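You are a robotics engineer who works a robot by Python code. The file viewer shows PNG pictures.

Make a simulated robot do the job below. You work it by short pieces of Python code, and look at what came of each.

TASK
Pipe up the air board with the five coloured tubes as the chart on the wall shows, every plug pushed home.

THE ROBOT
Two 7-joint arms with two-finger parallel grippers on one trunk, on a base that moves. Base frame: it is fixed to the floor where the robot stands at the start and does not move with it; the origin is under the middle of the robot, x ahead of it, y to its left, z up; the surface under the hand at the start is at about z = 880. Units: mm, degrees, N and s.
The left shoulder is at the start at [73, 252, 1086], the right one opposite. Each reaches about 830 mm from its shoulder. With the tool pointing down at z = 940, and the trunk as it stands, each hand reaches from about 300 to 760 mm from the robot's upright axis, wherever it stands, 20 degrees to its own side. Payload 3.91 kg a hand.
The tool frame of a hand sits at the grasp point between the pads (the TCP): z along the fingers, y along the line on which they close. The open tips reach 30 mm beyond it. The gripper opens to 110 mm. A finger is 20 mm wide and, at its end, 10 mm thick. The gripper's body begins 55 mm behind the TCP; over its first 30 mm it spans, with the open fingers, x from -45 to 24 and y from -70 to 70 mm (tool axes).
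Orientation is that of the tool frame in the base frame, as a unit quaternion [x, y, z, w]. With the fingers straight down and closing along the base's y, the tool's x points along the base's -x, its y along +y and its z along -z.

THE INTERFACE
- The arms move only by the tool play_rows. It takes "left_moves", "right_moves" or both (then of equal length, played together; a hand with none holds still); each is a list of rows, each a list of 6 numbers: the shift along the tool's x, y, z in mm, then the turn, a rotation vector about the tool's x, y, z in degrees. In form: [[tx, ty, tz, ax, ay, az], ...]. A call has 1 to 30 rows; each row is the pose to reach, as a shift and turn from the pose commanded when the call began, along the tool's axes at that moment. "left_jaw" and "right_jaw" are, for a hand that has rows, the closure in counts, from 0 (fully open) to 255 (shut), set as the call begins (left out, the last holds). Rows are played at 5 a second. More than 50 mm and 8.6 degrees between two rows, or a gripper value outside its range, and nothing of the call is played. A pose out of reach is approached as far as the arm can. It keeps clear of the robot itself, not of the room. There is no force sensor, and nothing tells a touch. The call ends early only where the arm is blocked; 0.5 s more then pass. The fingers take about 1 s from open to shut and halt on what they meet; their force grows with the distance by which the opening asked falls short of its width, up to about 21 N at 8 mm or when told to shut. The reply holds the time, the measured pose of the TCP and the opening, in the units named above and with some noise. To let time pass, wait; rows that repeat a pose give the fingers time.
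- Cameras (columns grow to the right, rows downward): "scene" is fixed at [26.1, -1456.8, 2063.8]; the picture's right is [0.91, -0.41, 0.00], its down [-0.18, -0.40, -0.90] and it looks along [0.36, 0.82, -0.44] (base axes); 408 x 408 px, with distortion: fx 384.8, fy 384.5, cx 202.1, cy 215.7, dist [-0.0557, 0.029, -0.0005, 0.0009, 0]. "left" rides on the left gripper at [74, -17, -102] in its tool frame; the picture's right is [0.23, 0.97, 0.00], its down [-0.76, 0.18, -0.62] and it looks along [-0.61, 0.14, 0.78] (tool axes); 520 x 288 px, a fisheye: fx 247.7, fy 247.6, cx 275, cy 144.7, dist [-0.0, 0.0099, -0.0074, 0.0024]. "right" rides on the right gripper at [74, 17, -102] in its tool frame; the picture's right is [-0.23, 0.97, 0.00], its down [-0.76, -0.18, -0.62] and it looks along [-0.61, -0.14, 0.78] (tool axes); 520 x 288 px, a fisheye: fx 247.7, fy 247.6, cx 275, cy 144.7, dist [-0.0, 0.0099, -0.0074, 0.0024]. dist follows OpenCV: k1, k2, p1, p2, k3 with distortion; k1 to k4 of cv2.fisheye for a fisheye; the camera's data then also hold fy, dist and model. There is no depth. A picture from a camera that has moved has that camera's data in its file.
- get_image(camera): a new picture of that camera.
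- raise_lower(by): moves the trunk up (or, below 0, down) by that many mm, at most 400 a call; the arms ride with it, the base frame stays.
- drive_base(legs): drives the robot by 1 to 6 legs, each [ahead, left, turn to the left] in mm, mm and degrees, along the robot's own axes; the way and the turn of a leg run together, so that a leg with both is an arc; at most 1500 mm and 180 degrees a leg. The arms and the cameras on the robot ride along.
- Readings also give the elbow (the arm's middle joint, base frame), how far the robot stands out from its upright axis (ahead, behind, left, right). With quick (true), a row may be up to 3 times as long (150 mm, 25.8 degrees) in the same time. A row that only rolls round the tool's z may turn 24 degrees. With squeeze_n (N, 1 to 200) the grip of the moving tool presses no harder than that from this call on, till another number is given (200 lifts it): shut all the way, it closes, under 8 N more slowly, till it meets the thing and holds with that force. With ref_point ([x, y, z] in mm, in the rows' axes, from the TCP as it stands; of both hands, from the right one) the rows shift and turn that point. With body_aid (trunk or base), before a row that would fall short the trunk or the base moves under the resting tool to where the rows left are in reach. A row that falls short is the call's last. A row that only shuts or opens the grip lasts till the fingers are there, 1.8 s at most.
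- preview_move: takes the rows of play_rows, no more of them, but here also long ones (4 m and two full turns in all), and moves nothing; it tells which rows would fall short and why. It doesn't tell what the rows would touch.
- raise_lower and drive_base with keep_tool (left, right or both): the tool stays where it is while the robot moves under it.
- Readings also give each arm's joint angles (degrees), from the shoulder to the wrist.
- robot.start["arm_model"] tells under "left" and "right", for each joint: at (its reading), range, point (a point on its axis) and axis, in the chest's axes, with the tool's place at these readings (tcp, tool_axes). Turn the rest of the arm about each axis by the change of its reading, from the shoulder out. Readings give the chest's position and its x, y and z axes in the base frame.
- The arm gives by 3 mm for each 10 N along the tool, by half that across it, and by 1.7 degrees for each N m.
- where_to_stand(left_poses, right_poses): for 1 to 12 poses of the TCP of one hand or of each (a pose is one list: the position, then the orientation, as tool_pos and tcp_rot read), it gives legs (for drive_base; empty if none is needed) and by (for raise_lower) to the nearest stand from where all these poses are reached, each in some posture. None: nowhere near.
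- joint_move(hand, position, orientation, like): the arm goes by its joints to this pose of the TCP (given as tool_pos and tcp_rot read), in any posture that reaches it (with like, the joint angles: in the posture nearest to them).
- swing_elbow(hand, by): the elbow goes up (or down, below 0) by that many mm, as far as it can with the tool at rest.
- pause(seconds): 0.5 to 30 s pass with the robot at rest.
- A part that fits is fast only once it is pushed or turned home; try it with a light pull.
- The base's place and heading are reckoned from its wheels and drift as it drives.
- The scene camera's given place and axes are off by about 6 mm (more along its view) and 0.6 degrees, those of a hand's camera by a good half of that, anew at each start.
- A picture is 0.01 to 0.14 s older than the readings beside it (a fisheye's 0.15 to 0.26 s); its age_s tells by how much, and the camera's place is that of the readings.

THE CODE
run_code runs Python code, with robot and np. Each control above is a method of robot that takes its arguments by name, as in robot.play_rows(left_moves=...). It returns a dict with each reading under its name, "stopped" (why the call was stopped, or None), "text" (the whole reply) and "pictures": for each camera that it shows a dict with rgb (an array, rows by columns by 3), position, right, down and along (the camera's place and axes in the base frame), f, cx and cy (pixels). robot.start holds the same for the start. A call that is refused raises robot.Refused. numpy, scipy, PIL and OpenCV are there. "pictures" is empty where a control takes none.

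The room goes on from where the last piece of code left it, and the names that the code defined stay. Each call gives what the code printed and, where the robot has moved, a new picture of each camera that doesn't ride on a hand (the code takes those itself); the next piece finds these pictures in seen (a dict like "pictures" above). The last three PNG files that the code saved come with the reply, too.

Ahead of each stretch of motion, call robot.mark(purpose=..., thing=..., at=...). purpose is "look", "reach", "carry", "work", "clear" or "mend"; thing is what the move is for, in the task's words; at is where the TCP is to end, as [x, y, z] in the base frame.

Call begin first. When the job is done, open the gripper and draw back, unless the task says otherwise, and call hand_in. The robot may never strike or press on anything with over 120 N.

Request:
begin()

```text
The code runs in /workdir/runs/start0.
time_s: 0.0
left_tool_pos: [533.6, 149.2, 1000.5]
left_tcp_rot: [0.0, 1.0, 0.0, 0.0]
left_width: 110.1
left_joint angles: [117.3, 29.3, -67.2, 93.3, -91.9, 111.3, -116.9]
left_elbow: [377.2, 391.8, 1078.2]
right_tool_pos: [497.9, -241.4, 1000.2]
right_tcp_rot: [0.0, 1.0, 0.0, -0.001]
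right_width: 110.0
right_joint angles: [111.5, 44.1, -59.2, 105.0, -90.4, 115.2, -121.1]
right_elbow: [328.8, -465.2, 1059.7]
trunk travel left (down, up): [-350.0, 164.0]
robot x, y, heading: [-0.4, -0.0, 0.1]
stands out: [584.0, 306.0, 467.0, 543.0]
chest position: [55.9, 0.1, 1097.6]
chest axes: [[0.8595, 0.0, -0.5112], [0.0, 1.0, 0.0], [0.5112, 0.0, 0.8595]]
at 0 s; pictures: scene
```

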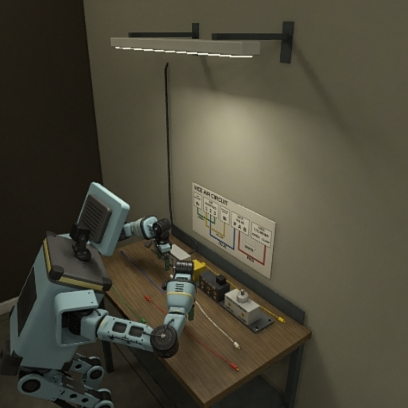

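```python
from PIL import Image
import cv2, json
print(robot.start.keys())
print(robot.start['arm_model'])
def save(p,name,s=2):
    im=Image.fromarray(np.asarray(p['rgb']).astype(np.uint8))
    im=im.resize((im.width*s,im.height*s),Image.LANCZOS); im.save(name)
P={}
for c in ['scene','left','right']:
    r=robot.get_image(camera=c)
    p=r['pictures'][c]; P[c]=p
    print(c,{k:v for k,v in p.items() if k!='rgb'})
    save(p,c+'.png',3)
print(r['text'])
```

```text
dict_keys(['stopped', 'text', 'time_s', 'left_tool_pos', 'left_tcp_rot', 'left_width', 'left_joint angles', 'left_elbow', 'right_tool_pos', 'right_tcp_rot', 'right_width', 'right_joint angles', 'right_elbow', 'trunk travel left (down, up)', 'robot x, y, heading', 'stands out', 'chest position', 'chest axes', 'pictures', 'arm_model'])
{'left': {'at': [117.33, 29.26, -67.18, 93.28, -91.92, 111.27, -116.93], 'range': [[-66.0, 170.0], [-23.0, 147.0], [-147.0, 147.0], [2.0, 144.0], [-164.0, 164.0], [-115.0, 115.0], [-172.0, 172.0]], 'point': [[20.0, 182.0, 0.0], [20.0, 252.0, 0.0], [97.4, 300.8, 40.0], [284.6, 390.5, 149.8], [325.7, 322.1, 214.6], [362.7, 148.6, 324.8], [390.9, 148.6, 277.6]], 'axis': [[0.0, -1.0, 0.0], [-0.459, 0.0, 0.8884], [-0.7751, -0.4887, -0.4005], [0.5915, -0.3384, -0.7319], [-0.1775, 0.8308, -0.5276], [0.7663, 0.4531, 0.4556], [-0.5111, 0.0, 0.8595]], 'slides': [False, False, False, False, False, False, False], 'tcp': [459.9, 148.6, 161.5], 'tool_axes': [[-0.8595, -0.0002, -0.5111], [-0.0002, 1.0, -0.0001], [0.5111, 0.0, -0.8595]]}, 'right': {'at': [111.45, 44.07, -59.17, 104.95, -90.42, 115.16, -121.05], 'range': [[-66.0, 170.0], [-23.0, 147.0], [-147.0, 147.0], [2.0, 144.0], [-164.0, 164.0], [-115.0, 115.0], [-172.0, 172.0]], 'point': [[20.0, -182.0, 0.0], [20.0, -252.0, 0.0], [86.8, -321.4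, 26.2], [253.6, -464.9, 108.3], [293.9, -404.1, 180.7], [332.2, -242.1, 306.9], [360.3, -242.1, 259.6]], 'axis': [[0.0, -1.0, 0.0], [0.3657, 0.0, -0.9307], [0.6688, -0.6955, 0.2628], [-0.6458, -0.3683, 0.6688], [0.1834, 0.7756, 0.6041], [-0.7364, 0.5154, -0.4382], [0.5114, 0.0002, -0.8593]], 'slides': [False, False, False, False, False, False, False], 'tcp': [429.4, -242.0, 143.6], 'tool_axes': [[-0.8593, -0.0005, -0.5114], [-0.0005, 1.0, -0.0001], [0.5114, 0.0002, -0.8593]]}}
scene {'position': array([   26.1, -1456.8,  2063.8]), 'right': array([ 0.9141, -0.4055,  0.    ]), 'down': array([-0.178 , -0.4014, -0.8984]), 'along': array([ 0.3643,  0.8213, -0.4391]), 'f': 384.8, 'cx': 202.1, 'cy': 215.7, 'fy': 384.5, 'dist': array([-0.0557,  0.029 , -0.0005,  0.0009,  0.    ]), 'model': 'radial', 'age_s': 0.106}
left {'position': array([ 458.9,  130.5, 1102.5]), 'right': array([-0.2261,  0.9741, -0.0013]), 'down': array([0.762 , 0.1778, 0.6227]), 'along': array([ 0.6068,  0.1398, -0.7825]), 'f': 247.7, 'cx': 275.0, 'cy': 144.7, 'fy': 247.6, 'dist': array([-0.    ,  0.0099, -0.0074,  0.0024]), 'model': 'fisheye', 'age_s': 0.235}
right {'position': array([ 425.7, -224.5, 1102.8]), 'right': array([2.272e-01, 9.739e-01, 9.000e-04]), 'down': array([ 0.7614, -0.1781,  0.6233]), 'along': array([ 0.6072, -0.1409, -0.782 ]), 'f': 247.7, 'cx': 275.0, 'cy': 144.7, 'fy': 247.6, 'dist': array([-0.    ,  0.0099, -0.0074,  0.0024]), 'model': 'fisheye', 'age_s': 0.177}
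taken
at 0 s; pictures: scene.png, left.png, right.png
```

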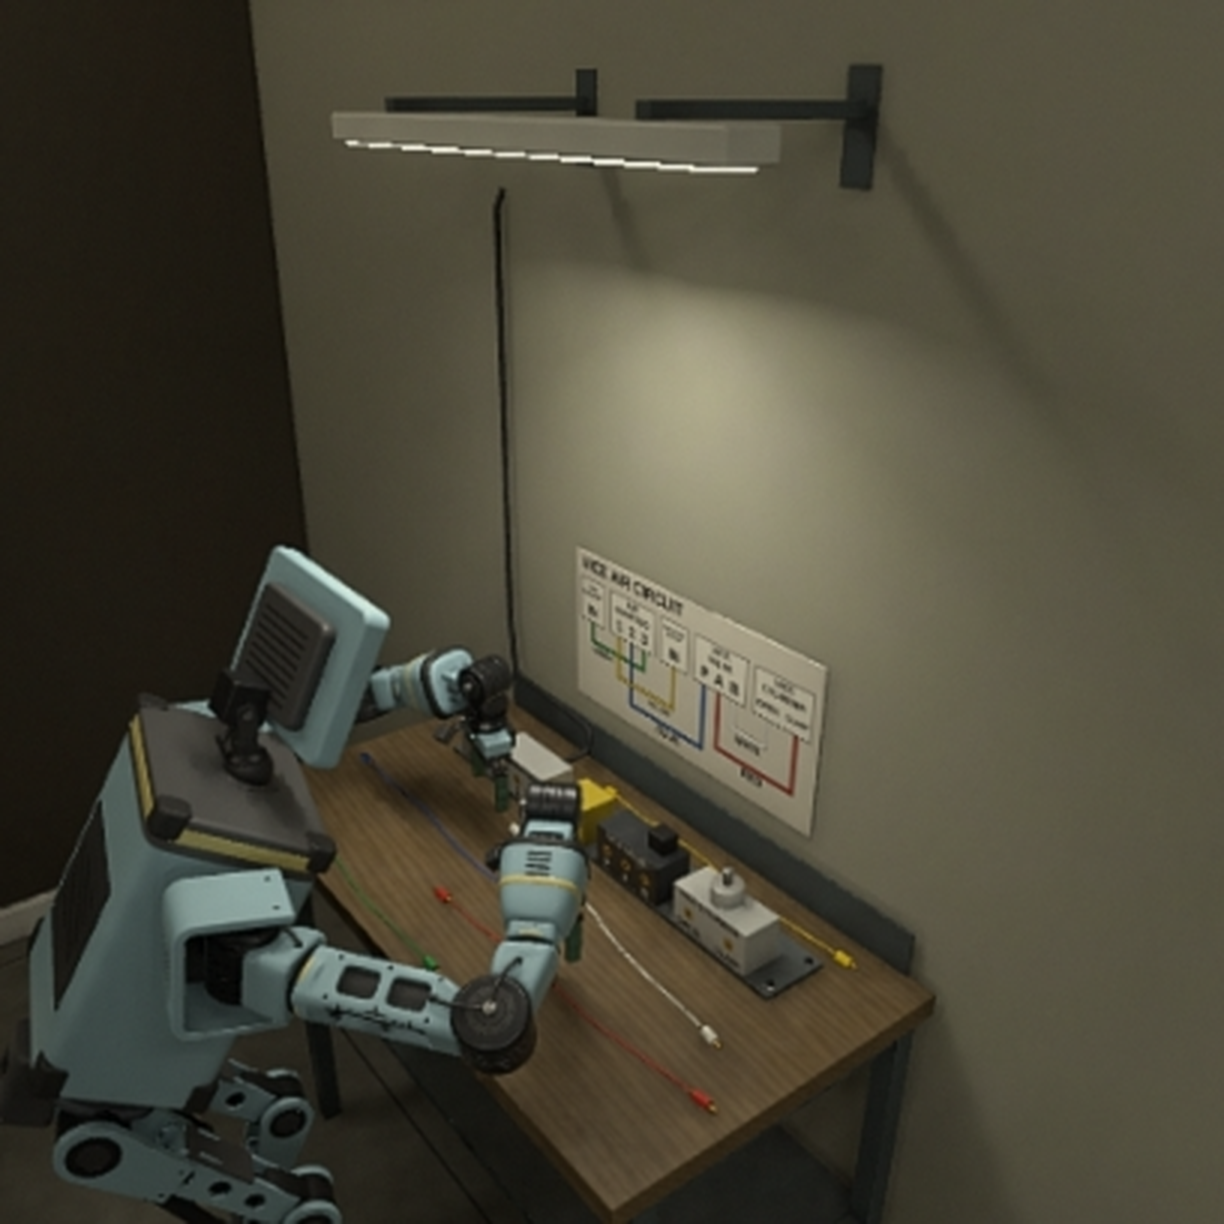

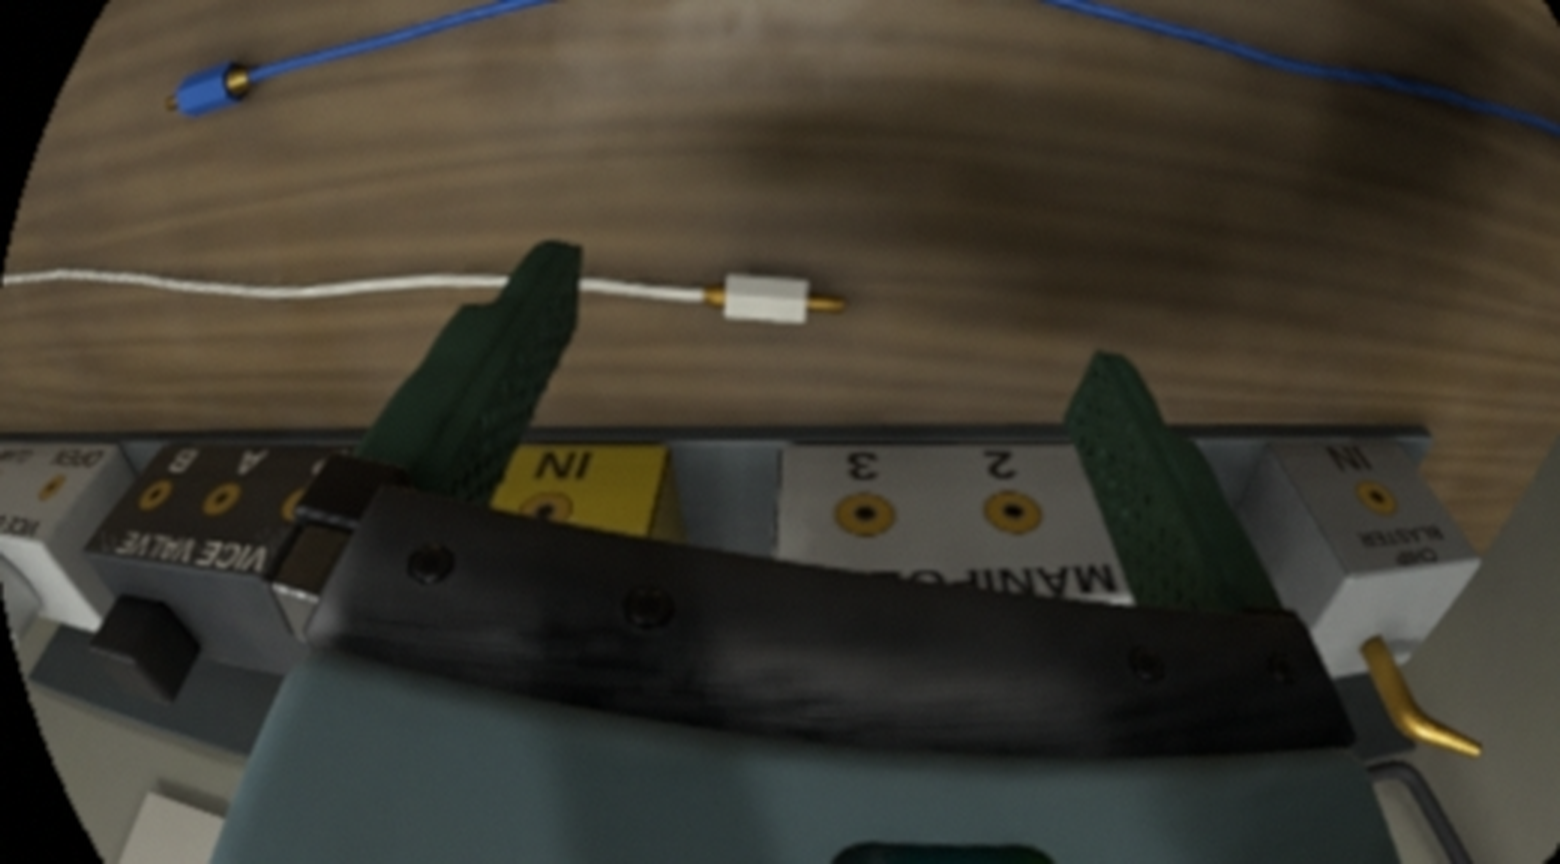

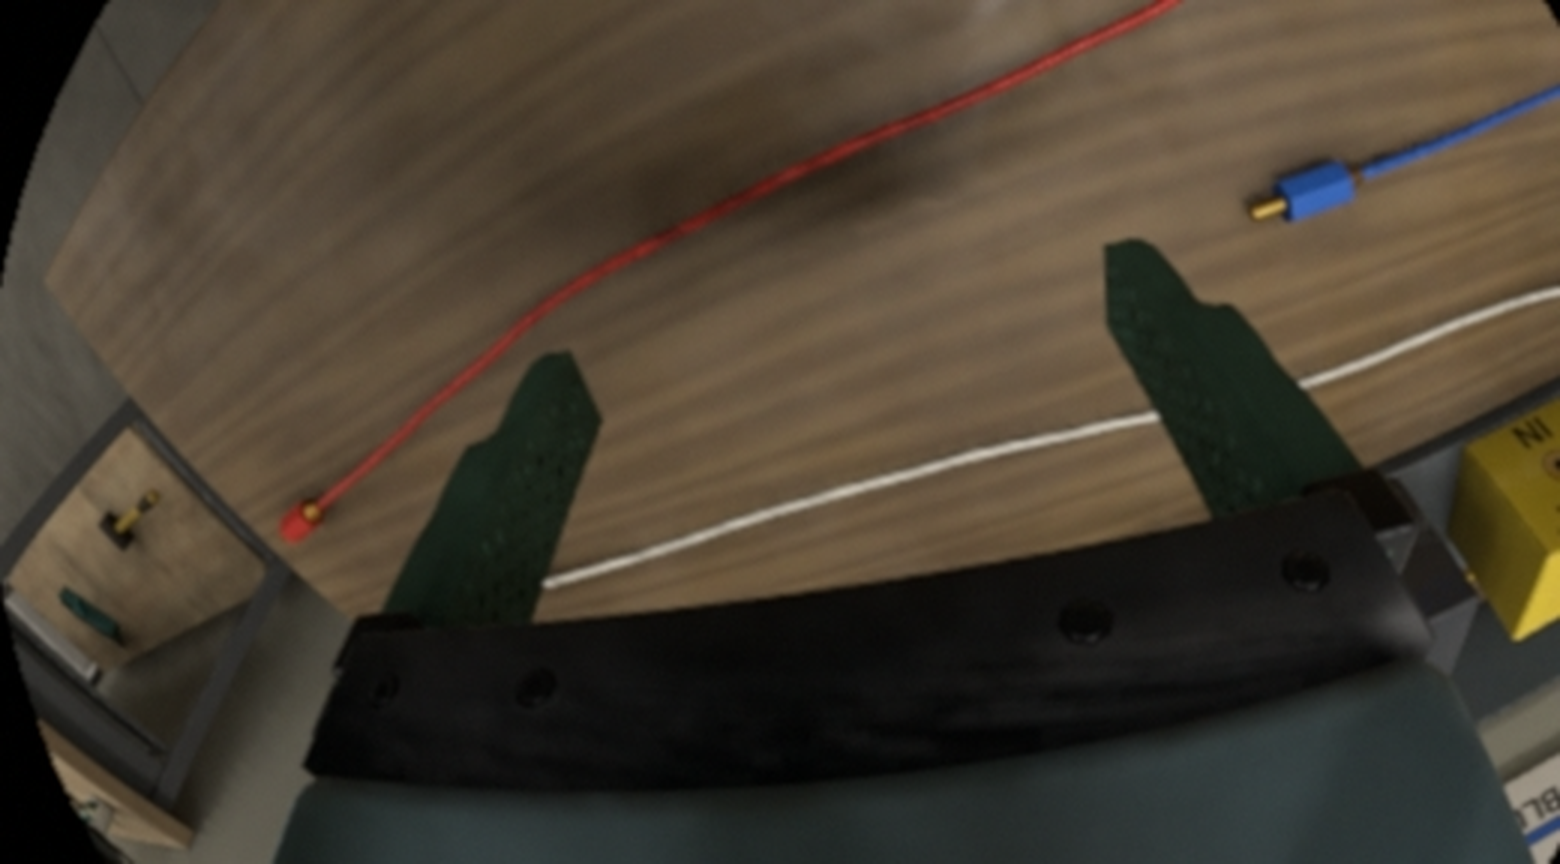

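```python
def avg(c,n=8):
    ps=[robot.get_image(camera=c)['pictures'][c] for _ in range(n)]
    p=dict(ps[-1]); p['rgb']=np.mean([q['rgb'].astype(np.float32) for q in ps],0)
    return p
S0=avg('scene',16)
def crop(p,box,name,s=6,gain=1.0,rot=False):
    a=np.clip(np.asarray(p['rgb'],np.float32)*gain,0,255)
    x0,y0,x1,y1=box
    a=a[y0:y1,x0:x1]
    a=cv2.resize(a,None,fx=s,fy=s,interpolation=cv2.INTER_CUBIC)
    if rot:a=a[::-1,::-1]
    Image.fromarray(np.clip(a,0,255).astype(np.uint8)).save(name)
crop(S0,(185,175,285,285),'a.png',12,1.4)
crop(S0,(95,225,320,408),'b.png',7,1.6)
L0=avg('left',6);R0=avg('right',6)
```

```text
at 0 s; pictures: a.png, b.png
```

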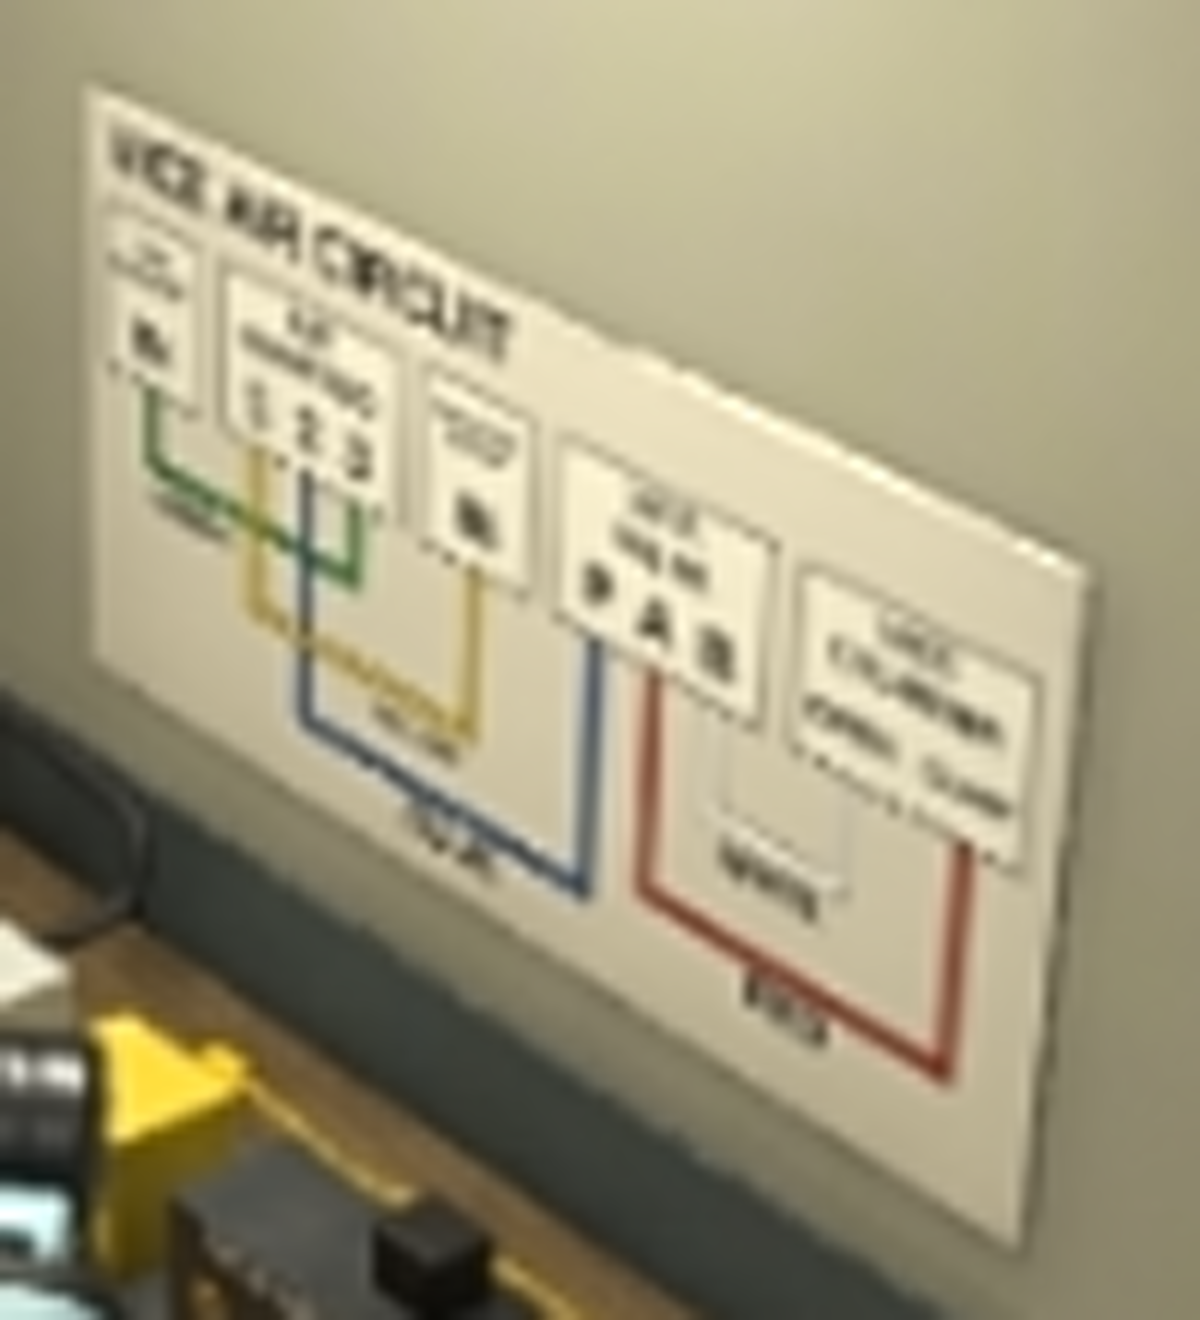

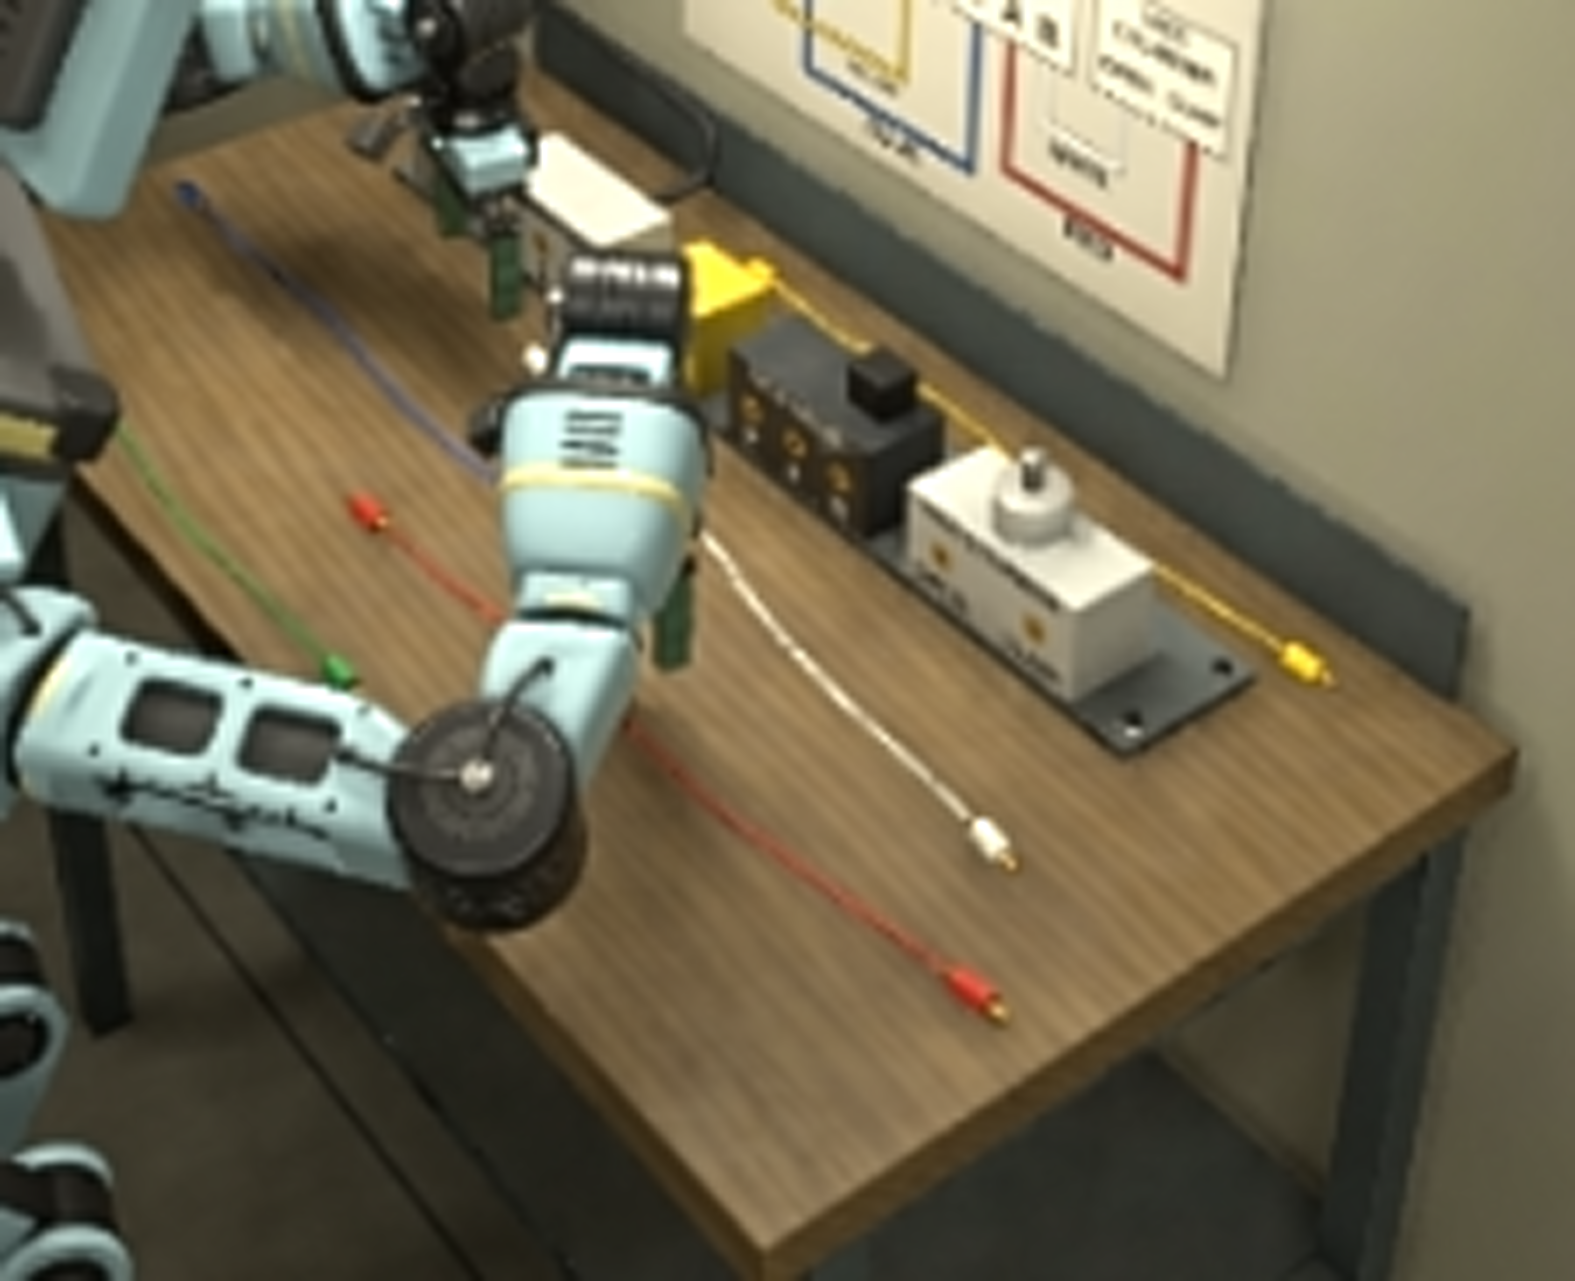

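```python
from scipy.spatial.transform import Rotation as Rot
def proj(p,X):
    X=np.asarray(X,float); sh=X.shape[:-1]; X=X.reshape(-1,3)-p['position']
    x=X@p['right'];y=X@p['down'];z=X@p['along']
    d=p['dist']
    if p['model']=='fisheye':
        r=np.hypot(x,y)+1e-12; th=np.arctan2(r,z)
        td=th*(1+d[0]*th**2+d[1]*th**4+d[2]*th**6+d[3]*th**8)
        u=p['f']*td*x/r+p['cx']; v=p['fy']*td*y/r+p['cy']
    else:
        a=x/z;b=y/z;r2=a*a+b*b
        k=1+d[0]*r2+d[1]*r2**2+d[4]*r2**3
        u=p['f']*(a*k+2*d[2]*a*b+d[3]*(r2+2*a*a))+p['cx']
        v=p['fy']*(b*k+d[2]*(r2+2*b*b)+2*d[3]*a*b)+p['cy']
    return np.stack([u,v],-1).reshape(*sh,2)
def ray(p,uv):
    u,v=uv; a=(u-p['cx'])/p['f']; b=(v-p['cy'])/p['fy']; d=p['dist']
    if p['model']=='fisheye':
        td=np.hypot(a,b)+1e-12; th=td
        for _ in range(20): th=td/(1+d[0]*th**2+d[1]*th**4+d[2]*th**6+d[3]*th**8)
        c=np.array([np.sin(th)*a/td,np.sin(th)*b/td,np.cos(th)])
    else:
        K=np.array([[p['f'],0,p['cx']],[0,p['fy'],p['cy']],[0,0,1]])
        q=cv2.undistortPoints(np.array([[[u,v]]],float),K,np.array(d))[0,0]; c=np.array([q[0],q[1],1])
    w=c[0]*p['right']+c[1]*p['down']+c[2]*p['along']
    return w/np.linalg.norm(w)
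def hit(p,uv,val,ax=2):
    w=ray(p,uv); return p['position']+w*(val-p['position'][ax])/w[ax]
def tri(obs):
    A=np.zeros((3,3));b=np.zeros(3)
    for p,uv in obs:
        w=ray(p,uv);M=np.eye(3)-np.outer(w,w);A+=M;b+=M@p['position']
    X=np.linalg.solve(A,b)
    return X,[np.round(proj(p,X)-np.array(uv),1) for p,uv in obs]
def warp(p,X,gain=1.0):
    uv=proj(p,X).astype(np.float32)
    return np.clip(cv2.remap(np.asarray(p['rgb'],np.float32),uv[...,0],uv[...,1],cv2.INTER_CUBIC)*gain,0,255).astype(np.uint8)
def top(p,z,xr,yr,s=1.5,gain=1.3,grid=50,name=None):
    # picture: up=+x, left=+y
    xs=xr[1]-np.arange(int((xr[1]-xr[0])*s))/s; ys=yr[1]-np.arange(int((yr[1]-yr[0])*s))/s
    Y,X=np.meshgrid(ys,xs); im=warp(p,np.stack([X,Y,np.full_like(X,z)],-1),gain).copy()
    if grid:
        ov=im.copy()
        for x in np.arange(np.ceil(xr[0]/grid)*grid,xr[1],grid):
            r=int(round((xr[1]-x)*s));cv2.line(ov,(0,r),(im.shape[1],r),(0,255,255),1);cv2.putText(im,str(int(x)),(2,r-2),0,0.45,(255,255,0),1);cv2.putText(ov,str(int(x)),(2,r-2),0,0.45,(255,255,0),1)
        for y in np.arange(np.ceil(yr[0]/grid)*grid,yr[1],grid):
            c=int(round((yr[1]-y)*s));cv2.line(ov,(c,0),(c,im.shape[0]),(0,255,255),1);cv2.putText(im,str(int(y)),(c+2,12),0,0.45,(255,255,0),1);cv2.putText(ov,str(int(y)),(c+2,12),0,0.45,(255,255,0),1)
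        im=cv2.addWeighted(im,0.75,ov,0.25,0)
    if name: Image.fromarray(im).save(name)
    return im
top(S0,886,(250,900),(-650,650),1.3,1.6,name='a.png')
top(L0,886,(350,750),(-250,500),2,1.4,name='b.png')
top(R0,886,(300,750),(-650,150),2,1.4,name='c.png')
```

```text
at 0 s; pictures: a.png, b.png, c.png
```

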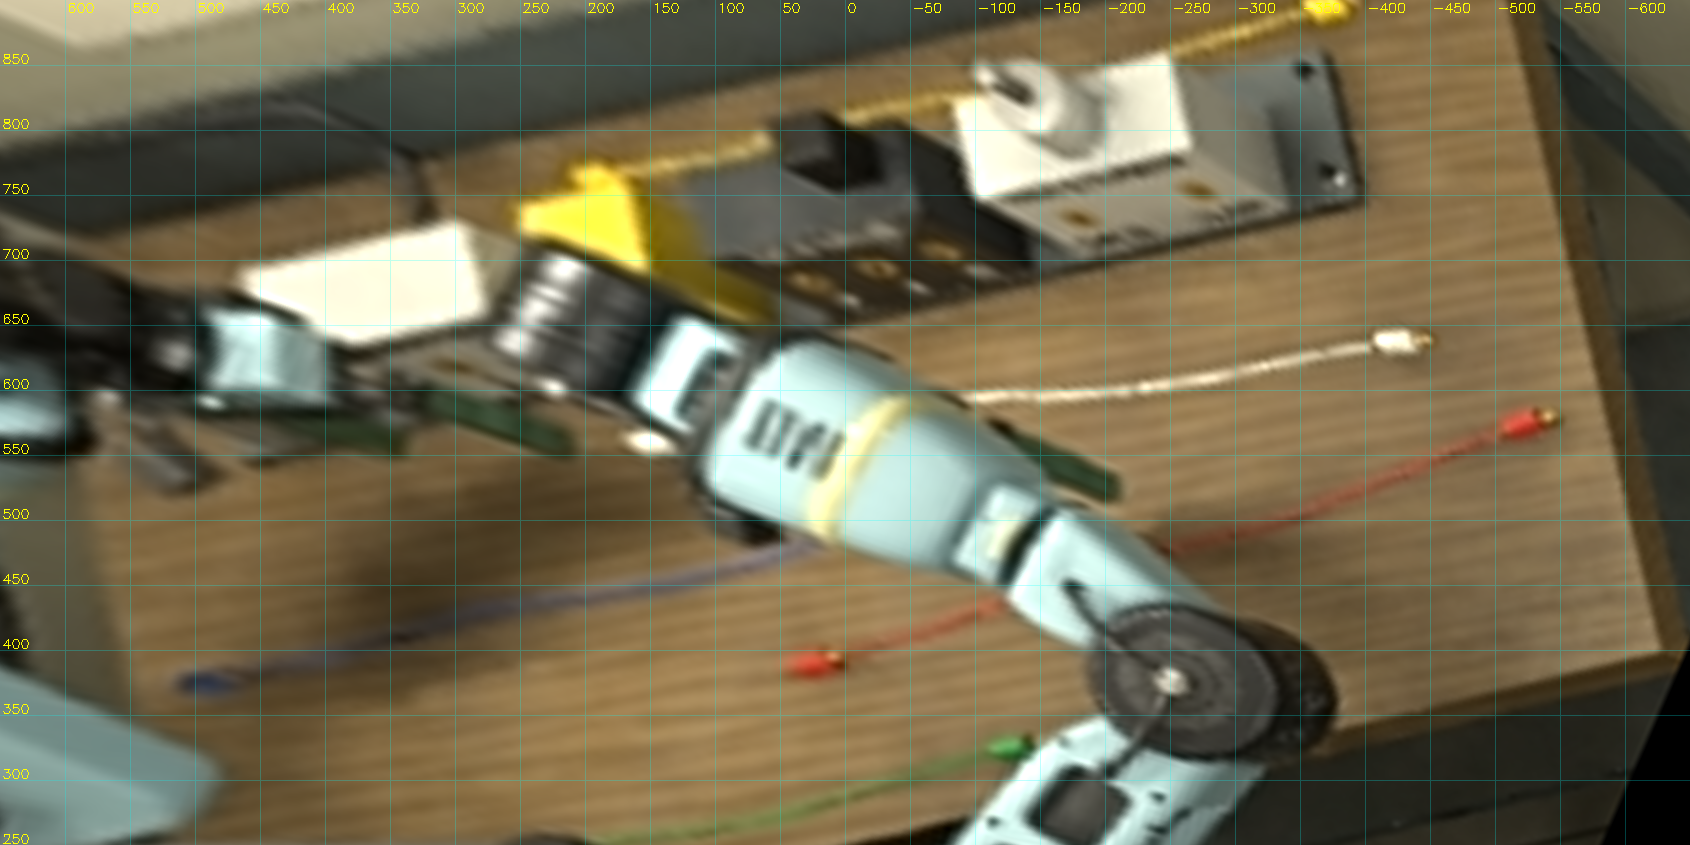

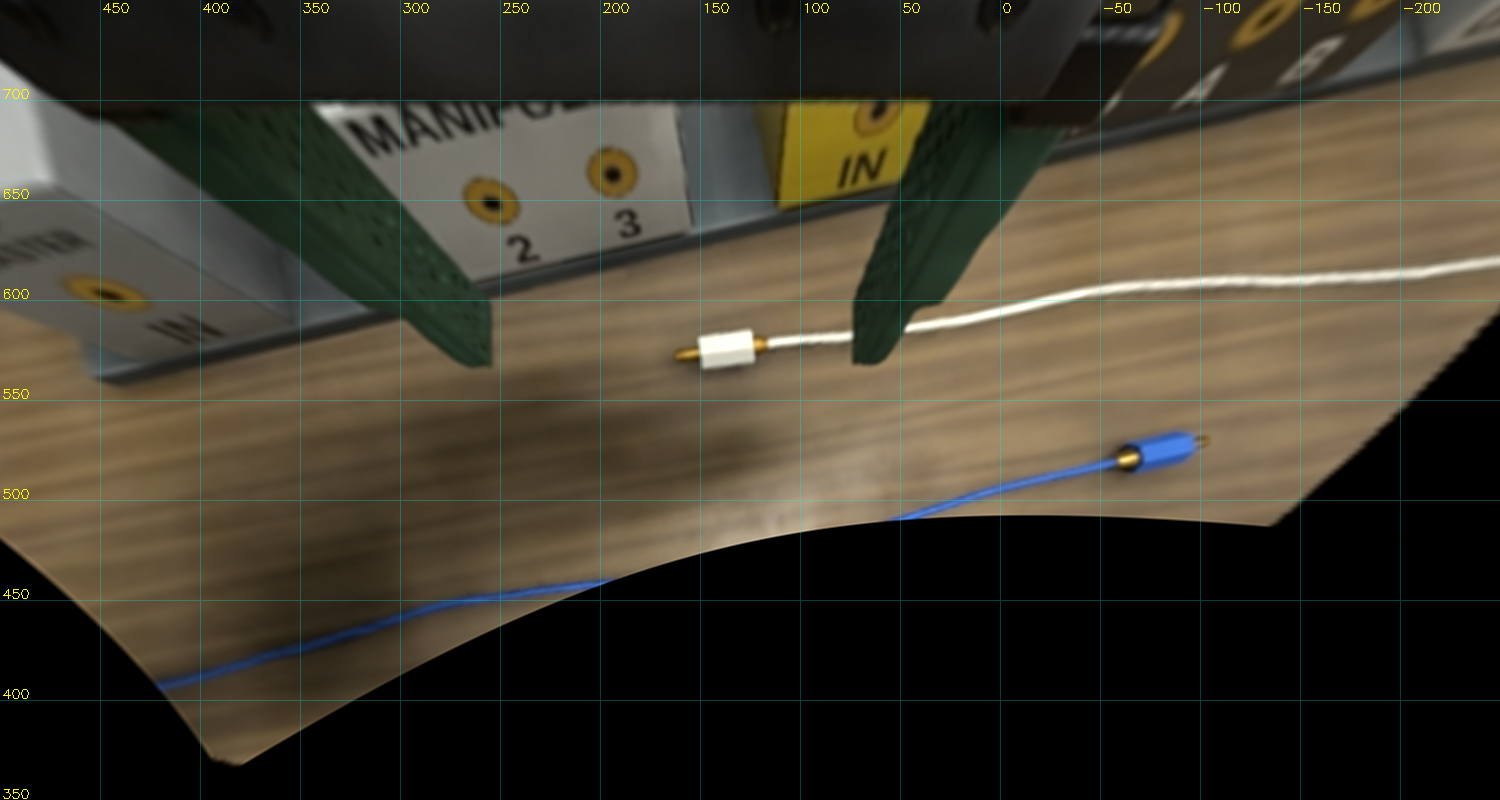

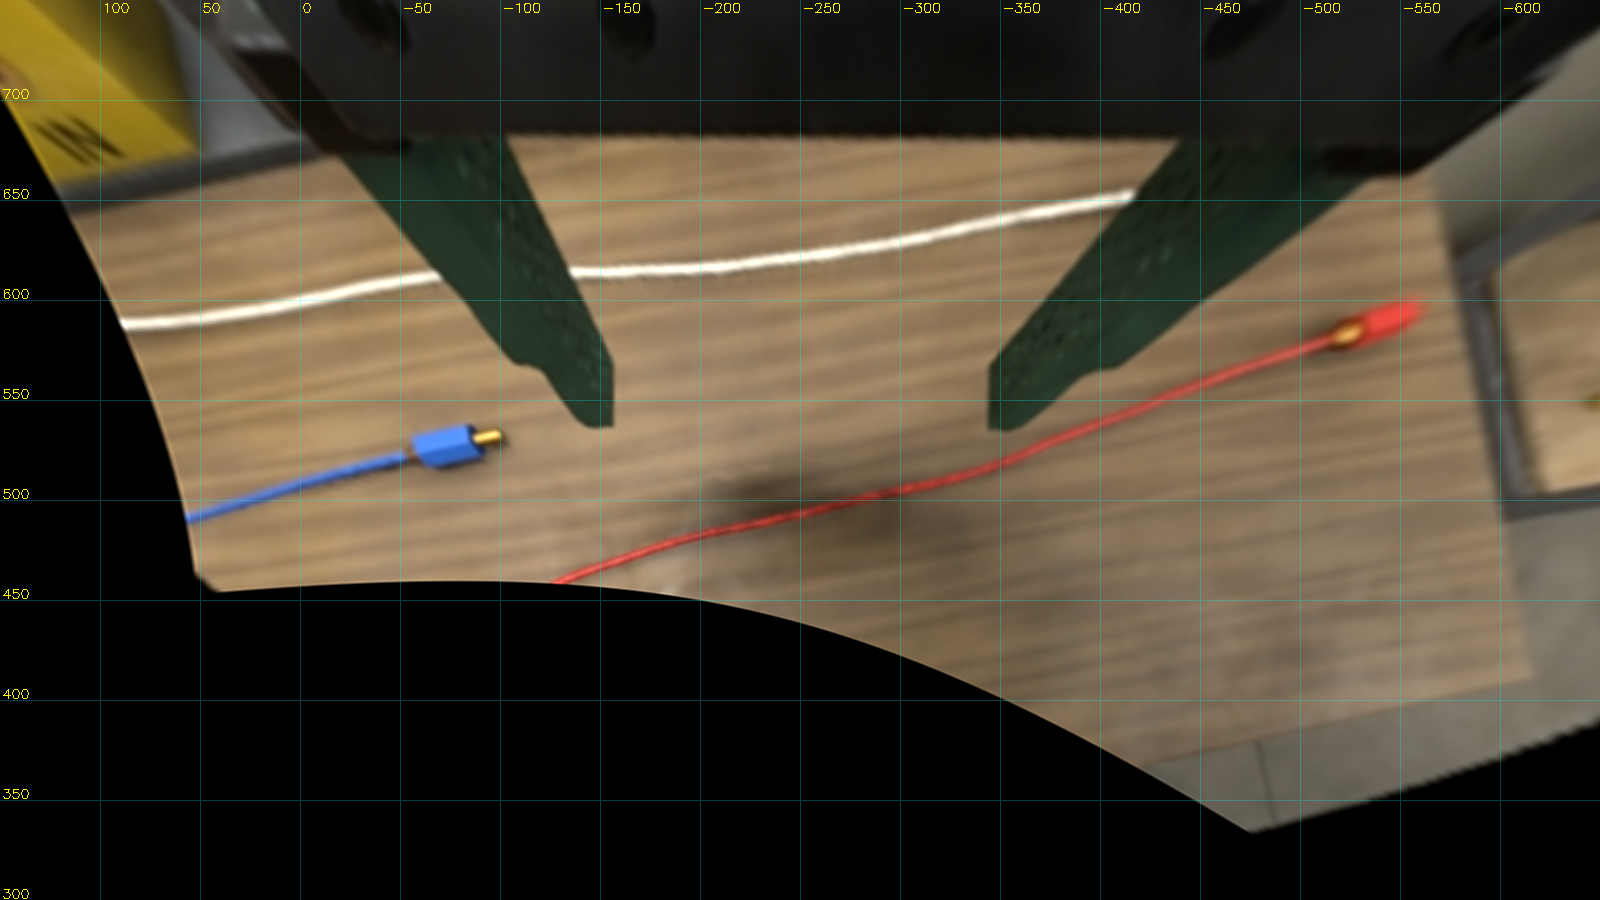

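```python
rs=[robot.get_image(camera='left') for _ in range(12)]
for k in ['left_tool_pos','left_tcp_rot','right_tool_pos','right_tcp_rot','left_joint angles','robot x, y, heading','chest position','left_width']:
    a=np.array([r[k] for r in rs]); print(k,np.round(a.mean(0),4),np.round(a.std(0),4))
for k in ['position','right','down','along']:
    a=np.array([r['pictures']['left'][k] for r in rs]); print(k,np.round(a.mean(0),4),np.round(a.std(0),4))
print(rs[0].keys(), rs[0]['left_tcp_rot'],rs[0]['left_tool_pos'])
crop(L0,(215,75,365,200),'a.png',10,1.5,True)
crop(R0,(400,40,480,90),'b.png',16,1.5,True)
top(S0,886,(150,1000),(-650,650),1.2,1.6,name='c.png')
```

```text
Traceback (most recent call last):
  File "code4", line 4, in <module>
    a=np.array([r[k] for r in rs]); print(k,np.round(a.mean(0),4),np.round(a.std(0),4))
                ~^^^
KeyError: 'left_tool_pos'
at 0 s; pictures: none, as the robot has not moved
```

```python
print(rs[0].keys())
for k in ['position','right','down','along']:
    a=np.array([r['pictures']['left'][k] for r in rs]); print(k,np.round(a.mean(0),4),np.round(a.std(0),4))
print(robot.start['left_tool_pos'],robot.start['left_tcp_rot'],robot.start['right_tcp_rot'])
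print([m for m in dir(robot) if not m.startswith('_')])
crop(L0,(215,75,365,200),'a.png',10,1.5,True)
crop(R0,(400,40,480,90),'b.png',16,1.5,True)
top(S0,886,(150,1000),(-650,650),1.2,1.6,name='c.png')
```

```text
dict_keys(['stopped', 'text', 'taken', 'pictures'])
position [ 458.9  130.5 1102.5] [0. 0. 0.]
right [-0.2261  0.9741 -0.0013] [0. 0. 0.]
down [0.762  0.1778 0.6227] [0. 0. 0.]
along [ 0.6068  0.1398 -0.7825] [0. 0. 0.]
[533.6, 149.2, 1000.5] [0.0, 1.0, 0.0, 0.0] [0.0, 1.0, 0.0, -0.001]
['Refused', 'start']
at 0 s; pictures: a.png, b.png, c.png
```

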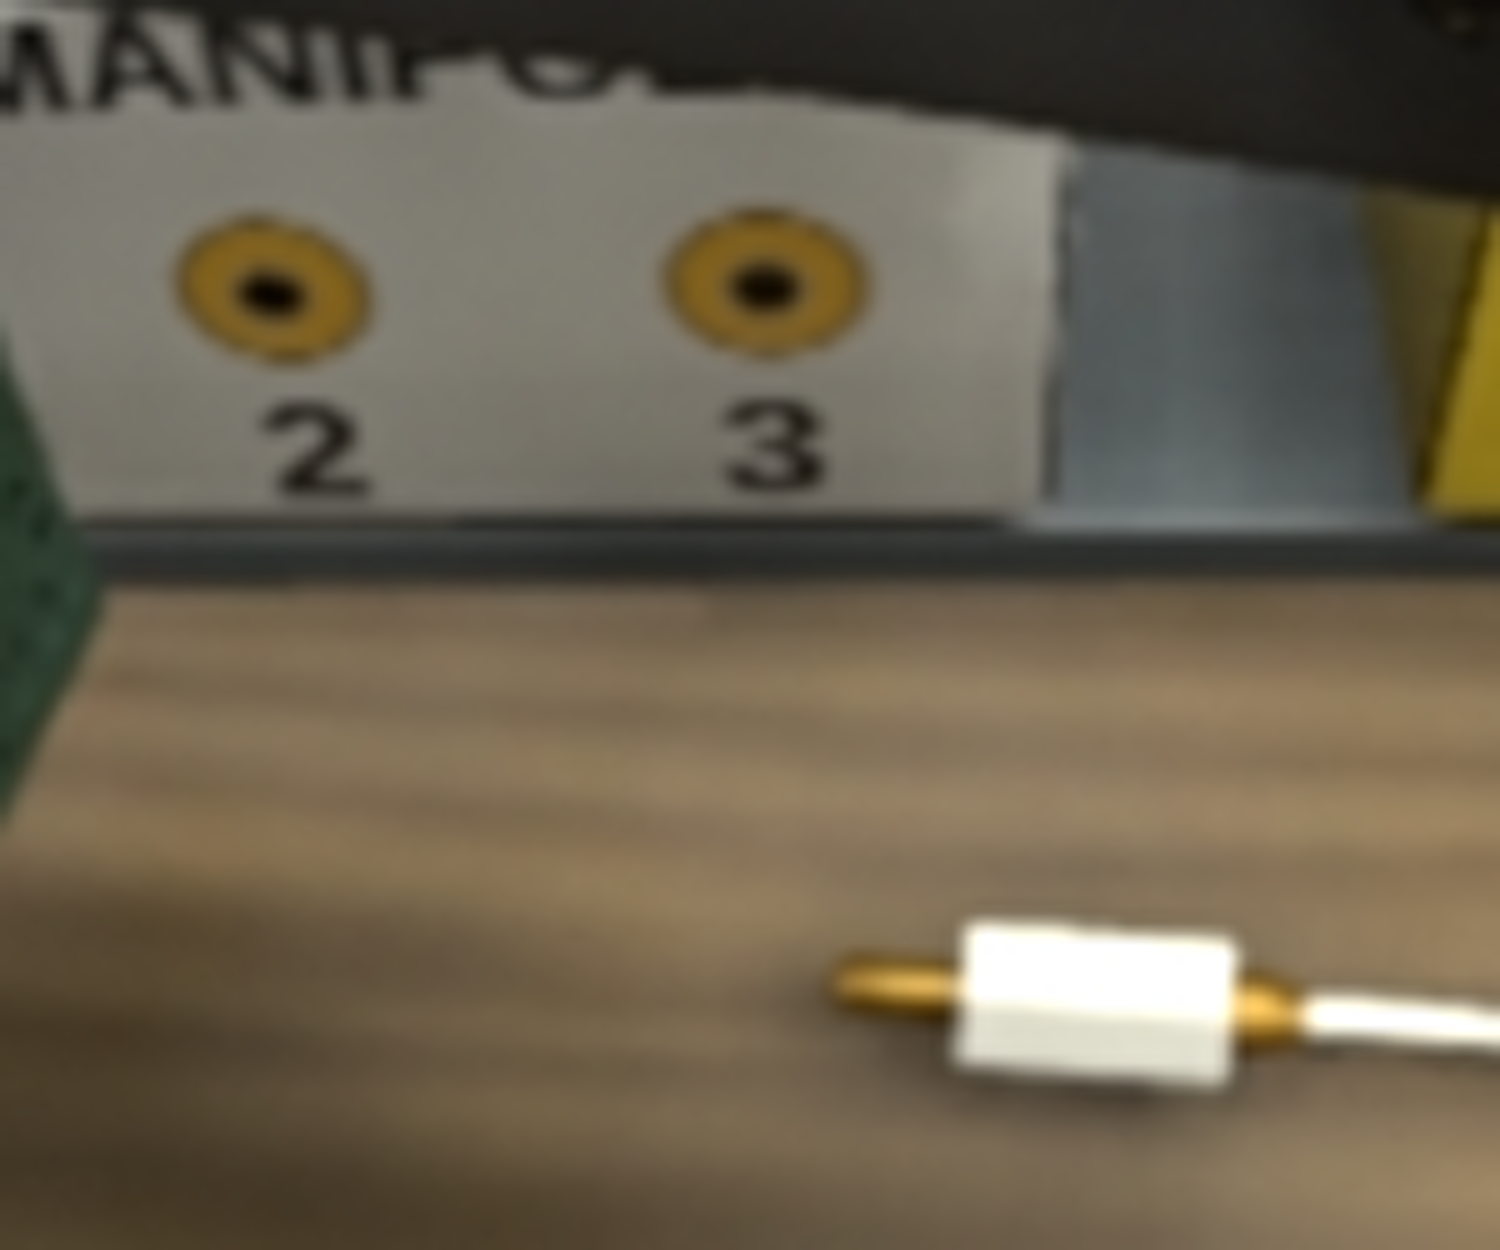

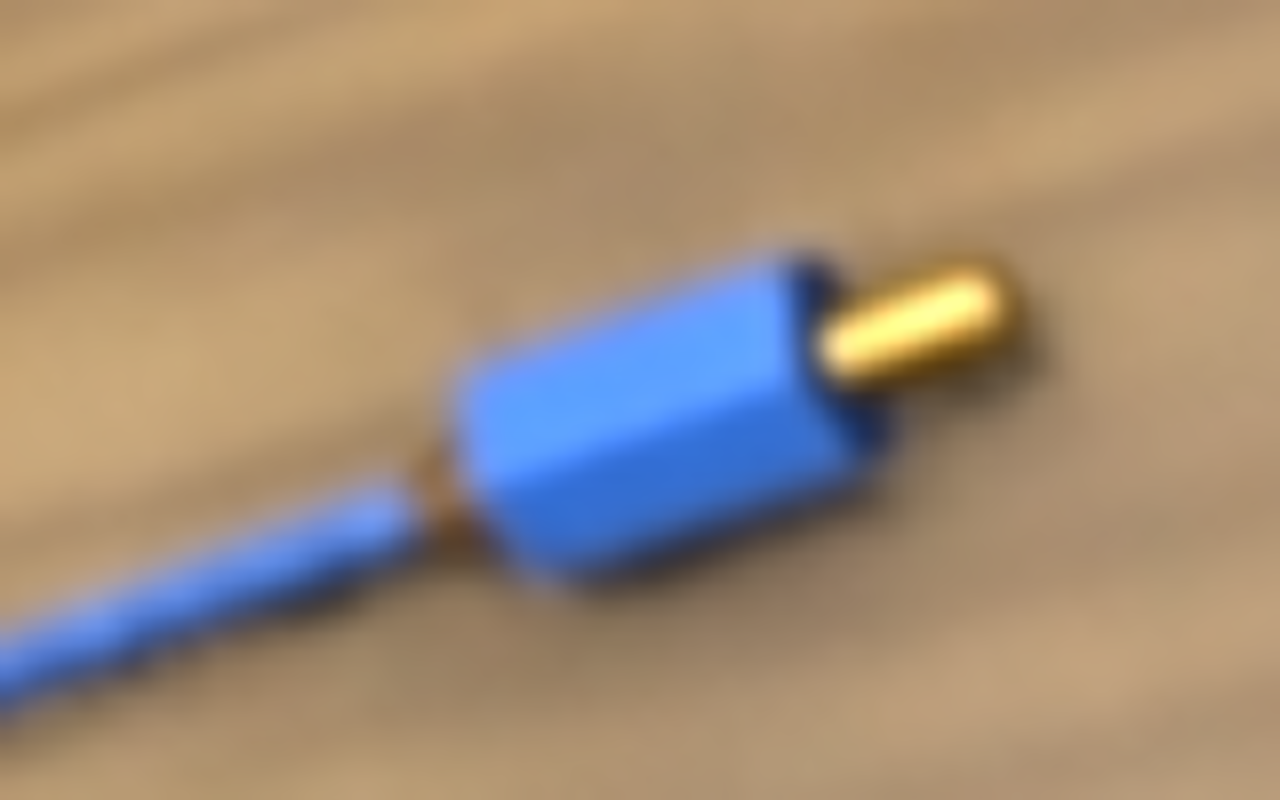

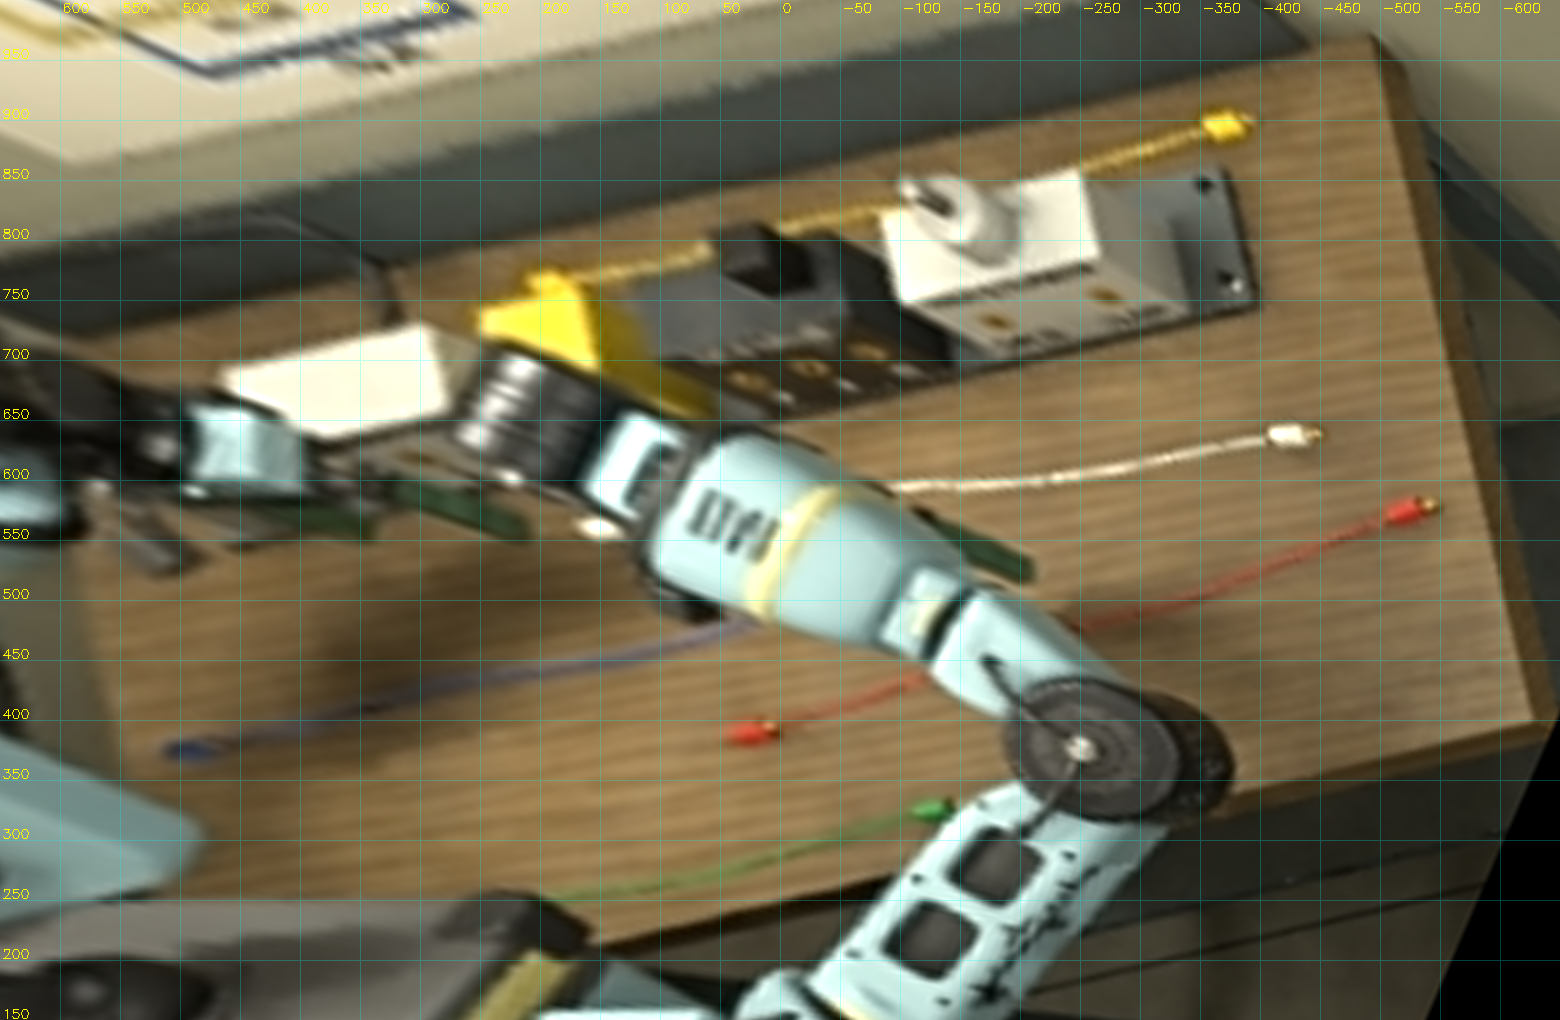

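```python
TH=np.radians(13.4)
def nt(X): 
    X=np.asarray(X,float); return np.array([X[0]*np.cos(TH)+X[1]*np.sin(TH),-X[0]*np.sin(TH)+X[1]*np.cos(TH),X[2]])
def W(n,t,z): return np.array([n*np.cos(TH)-t*np.sin(TH),n*np.sin(TH)+t*np.cos(TH),z])
RD=Rot.from_quat([0,1,0,0])
def ori(yaw,roll=0,pitch=0):
    # yaw: direction of plug (tool -x) rel. to board normal; roll about the plug axis, pitch: fingers lean forward
    return Rot.from_euler('z',np.degrees(TH)+yaw,degrees=True)*Rot.from_euler('x',roll,degrees=True)*Rot.from_euler('y',-pitch,degrees=True)*RD
for uv in [(215,1085),(330,860),(60,1100),(190,1110),(300,1130),(320,1200),(385,620)]:
    print(uv,[np.round(hit(S0,np.array(uv)/3,y,1)) for y in (-100,-170)])
crop(S0,(0,215,190,408),'a.png',7,2.2)
def pose(n,t,z,*o): return [*map(float,W(n,t,z)),*map(float,ori(*o).as_quat())]
print(ori(90,-25).apply([0,0,1]),ori(-90,25).apply([0,0,1]))
r=robot.where_to_stand(left_poses=[pose(787,5,910,90,-25),pose(640,130,945,0)],right_poses=[pose(787,-575,910,-90,25),pose(640,-70,945,0)]);print(r['text'])
r=robot.where_to_stand(left_poses=[pose(591,0,912,90),pose(640,-275,945,0)],right_poses=[pose(538,-570,912,-90),pose(640,-380,945,0)]);print(r['text'])
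r=robot.where_to_stand(left_poses=[pose(300,370,912,90),pose(640,230,945,0)],right_poses=[pose(297,-199,912,-90),pose(640,30,945,0)]);print(r['text'])
r=robot.where_to_stand(left_poses=[pose(486,378,912,90),pose(640,80,945,0)],right_poses=[pose(496,-193,912,-90),pose(640,-175,945,0)]);print(r['text'])
```

```text
(215, 1085) [array([  -5., -100.,  743.]), array([  -4., -170.,  811.])]
(330, 860) [array([ 205., -100., 1090.]), array([ 196., -170., 1141.])]
(60, 1100) [array([-209., -100.,  798.]), array([-196., -170.,  864.])]
(190, 1110) [array([ -47., -100.,  709.]), array([ -43., -170.,  779.])]
(300, 1130) [array([ 102., -100.,  599.]), array([  99., -170.,  675.])]
(320, 1200) [array([ 114., -100.,  431.]), array([ 110., -170.,  515.])]
(385, 620) [array([ 314., -100., 1440.]), array([ 299., -170., 1472.])]
[ 0.41111285  0.0979409  -0.90630779] [ 0.41111285  0.0979409  -0.90630779]
legs: [[225.0, -75.0, 0.0], [0.0, 0.0, 15.0]]
by: 100.0
legs: [[150.0, -150.0, 0.0]]
by: 0.0
legs: None
by: None
legs: [[150.0, 75.0, 0.0]]
by: 100.0
at 0 s; pictures: scene, a.png
```

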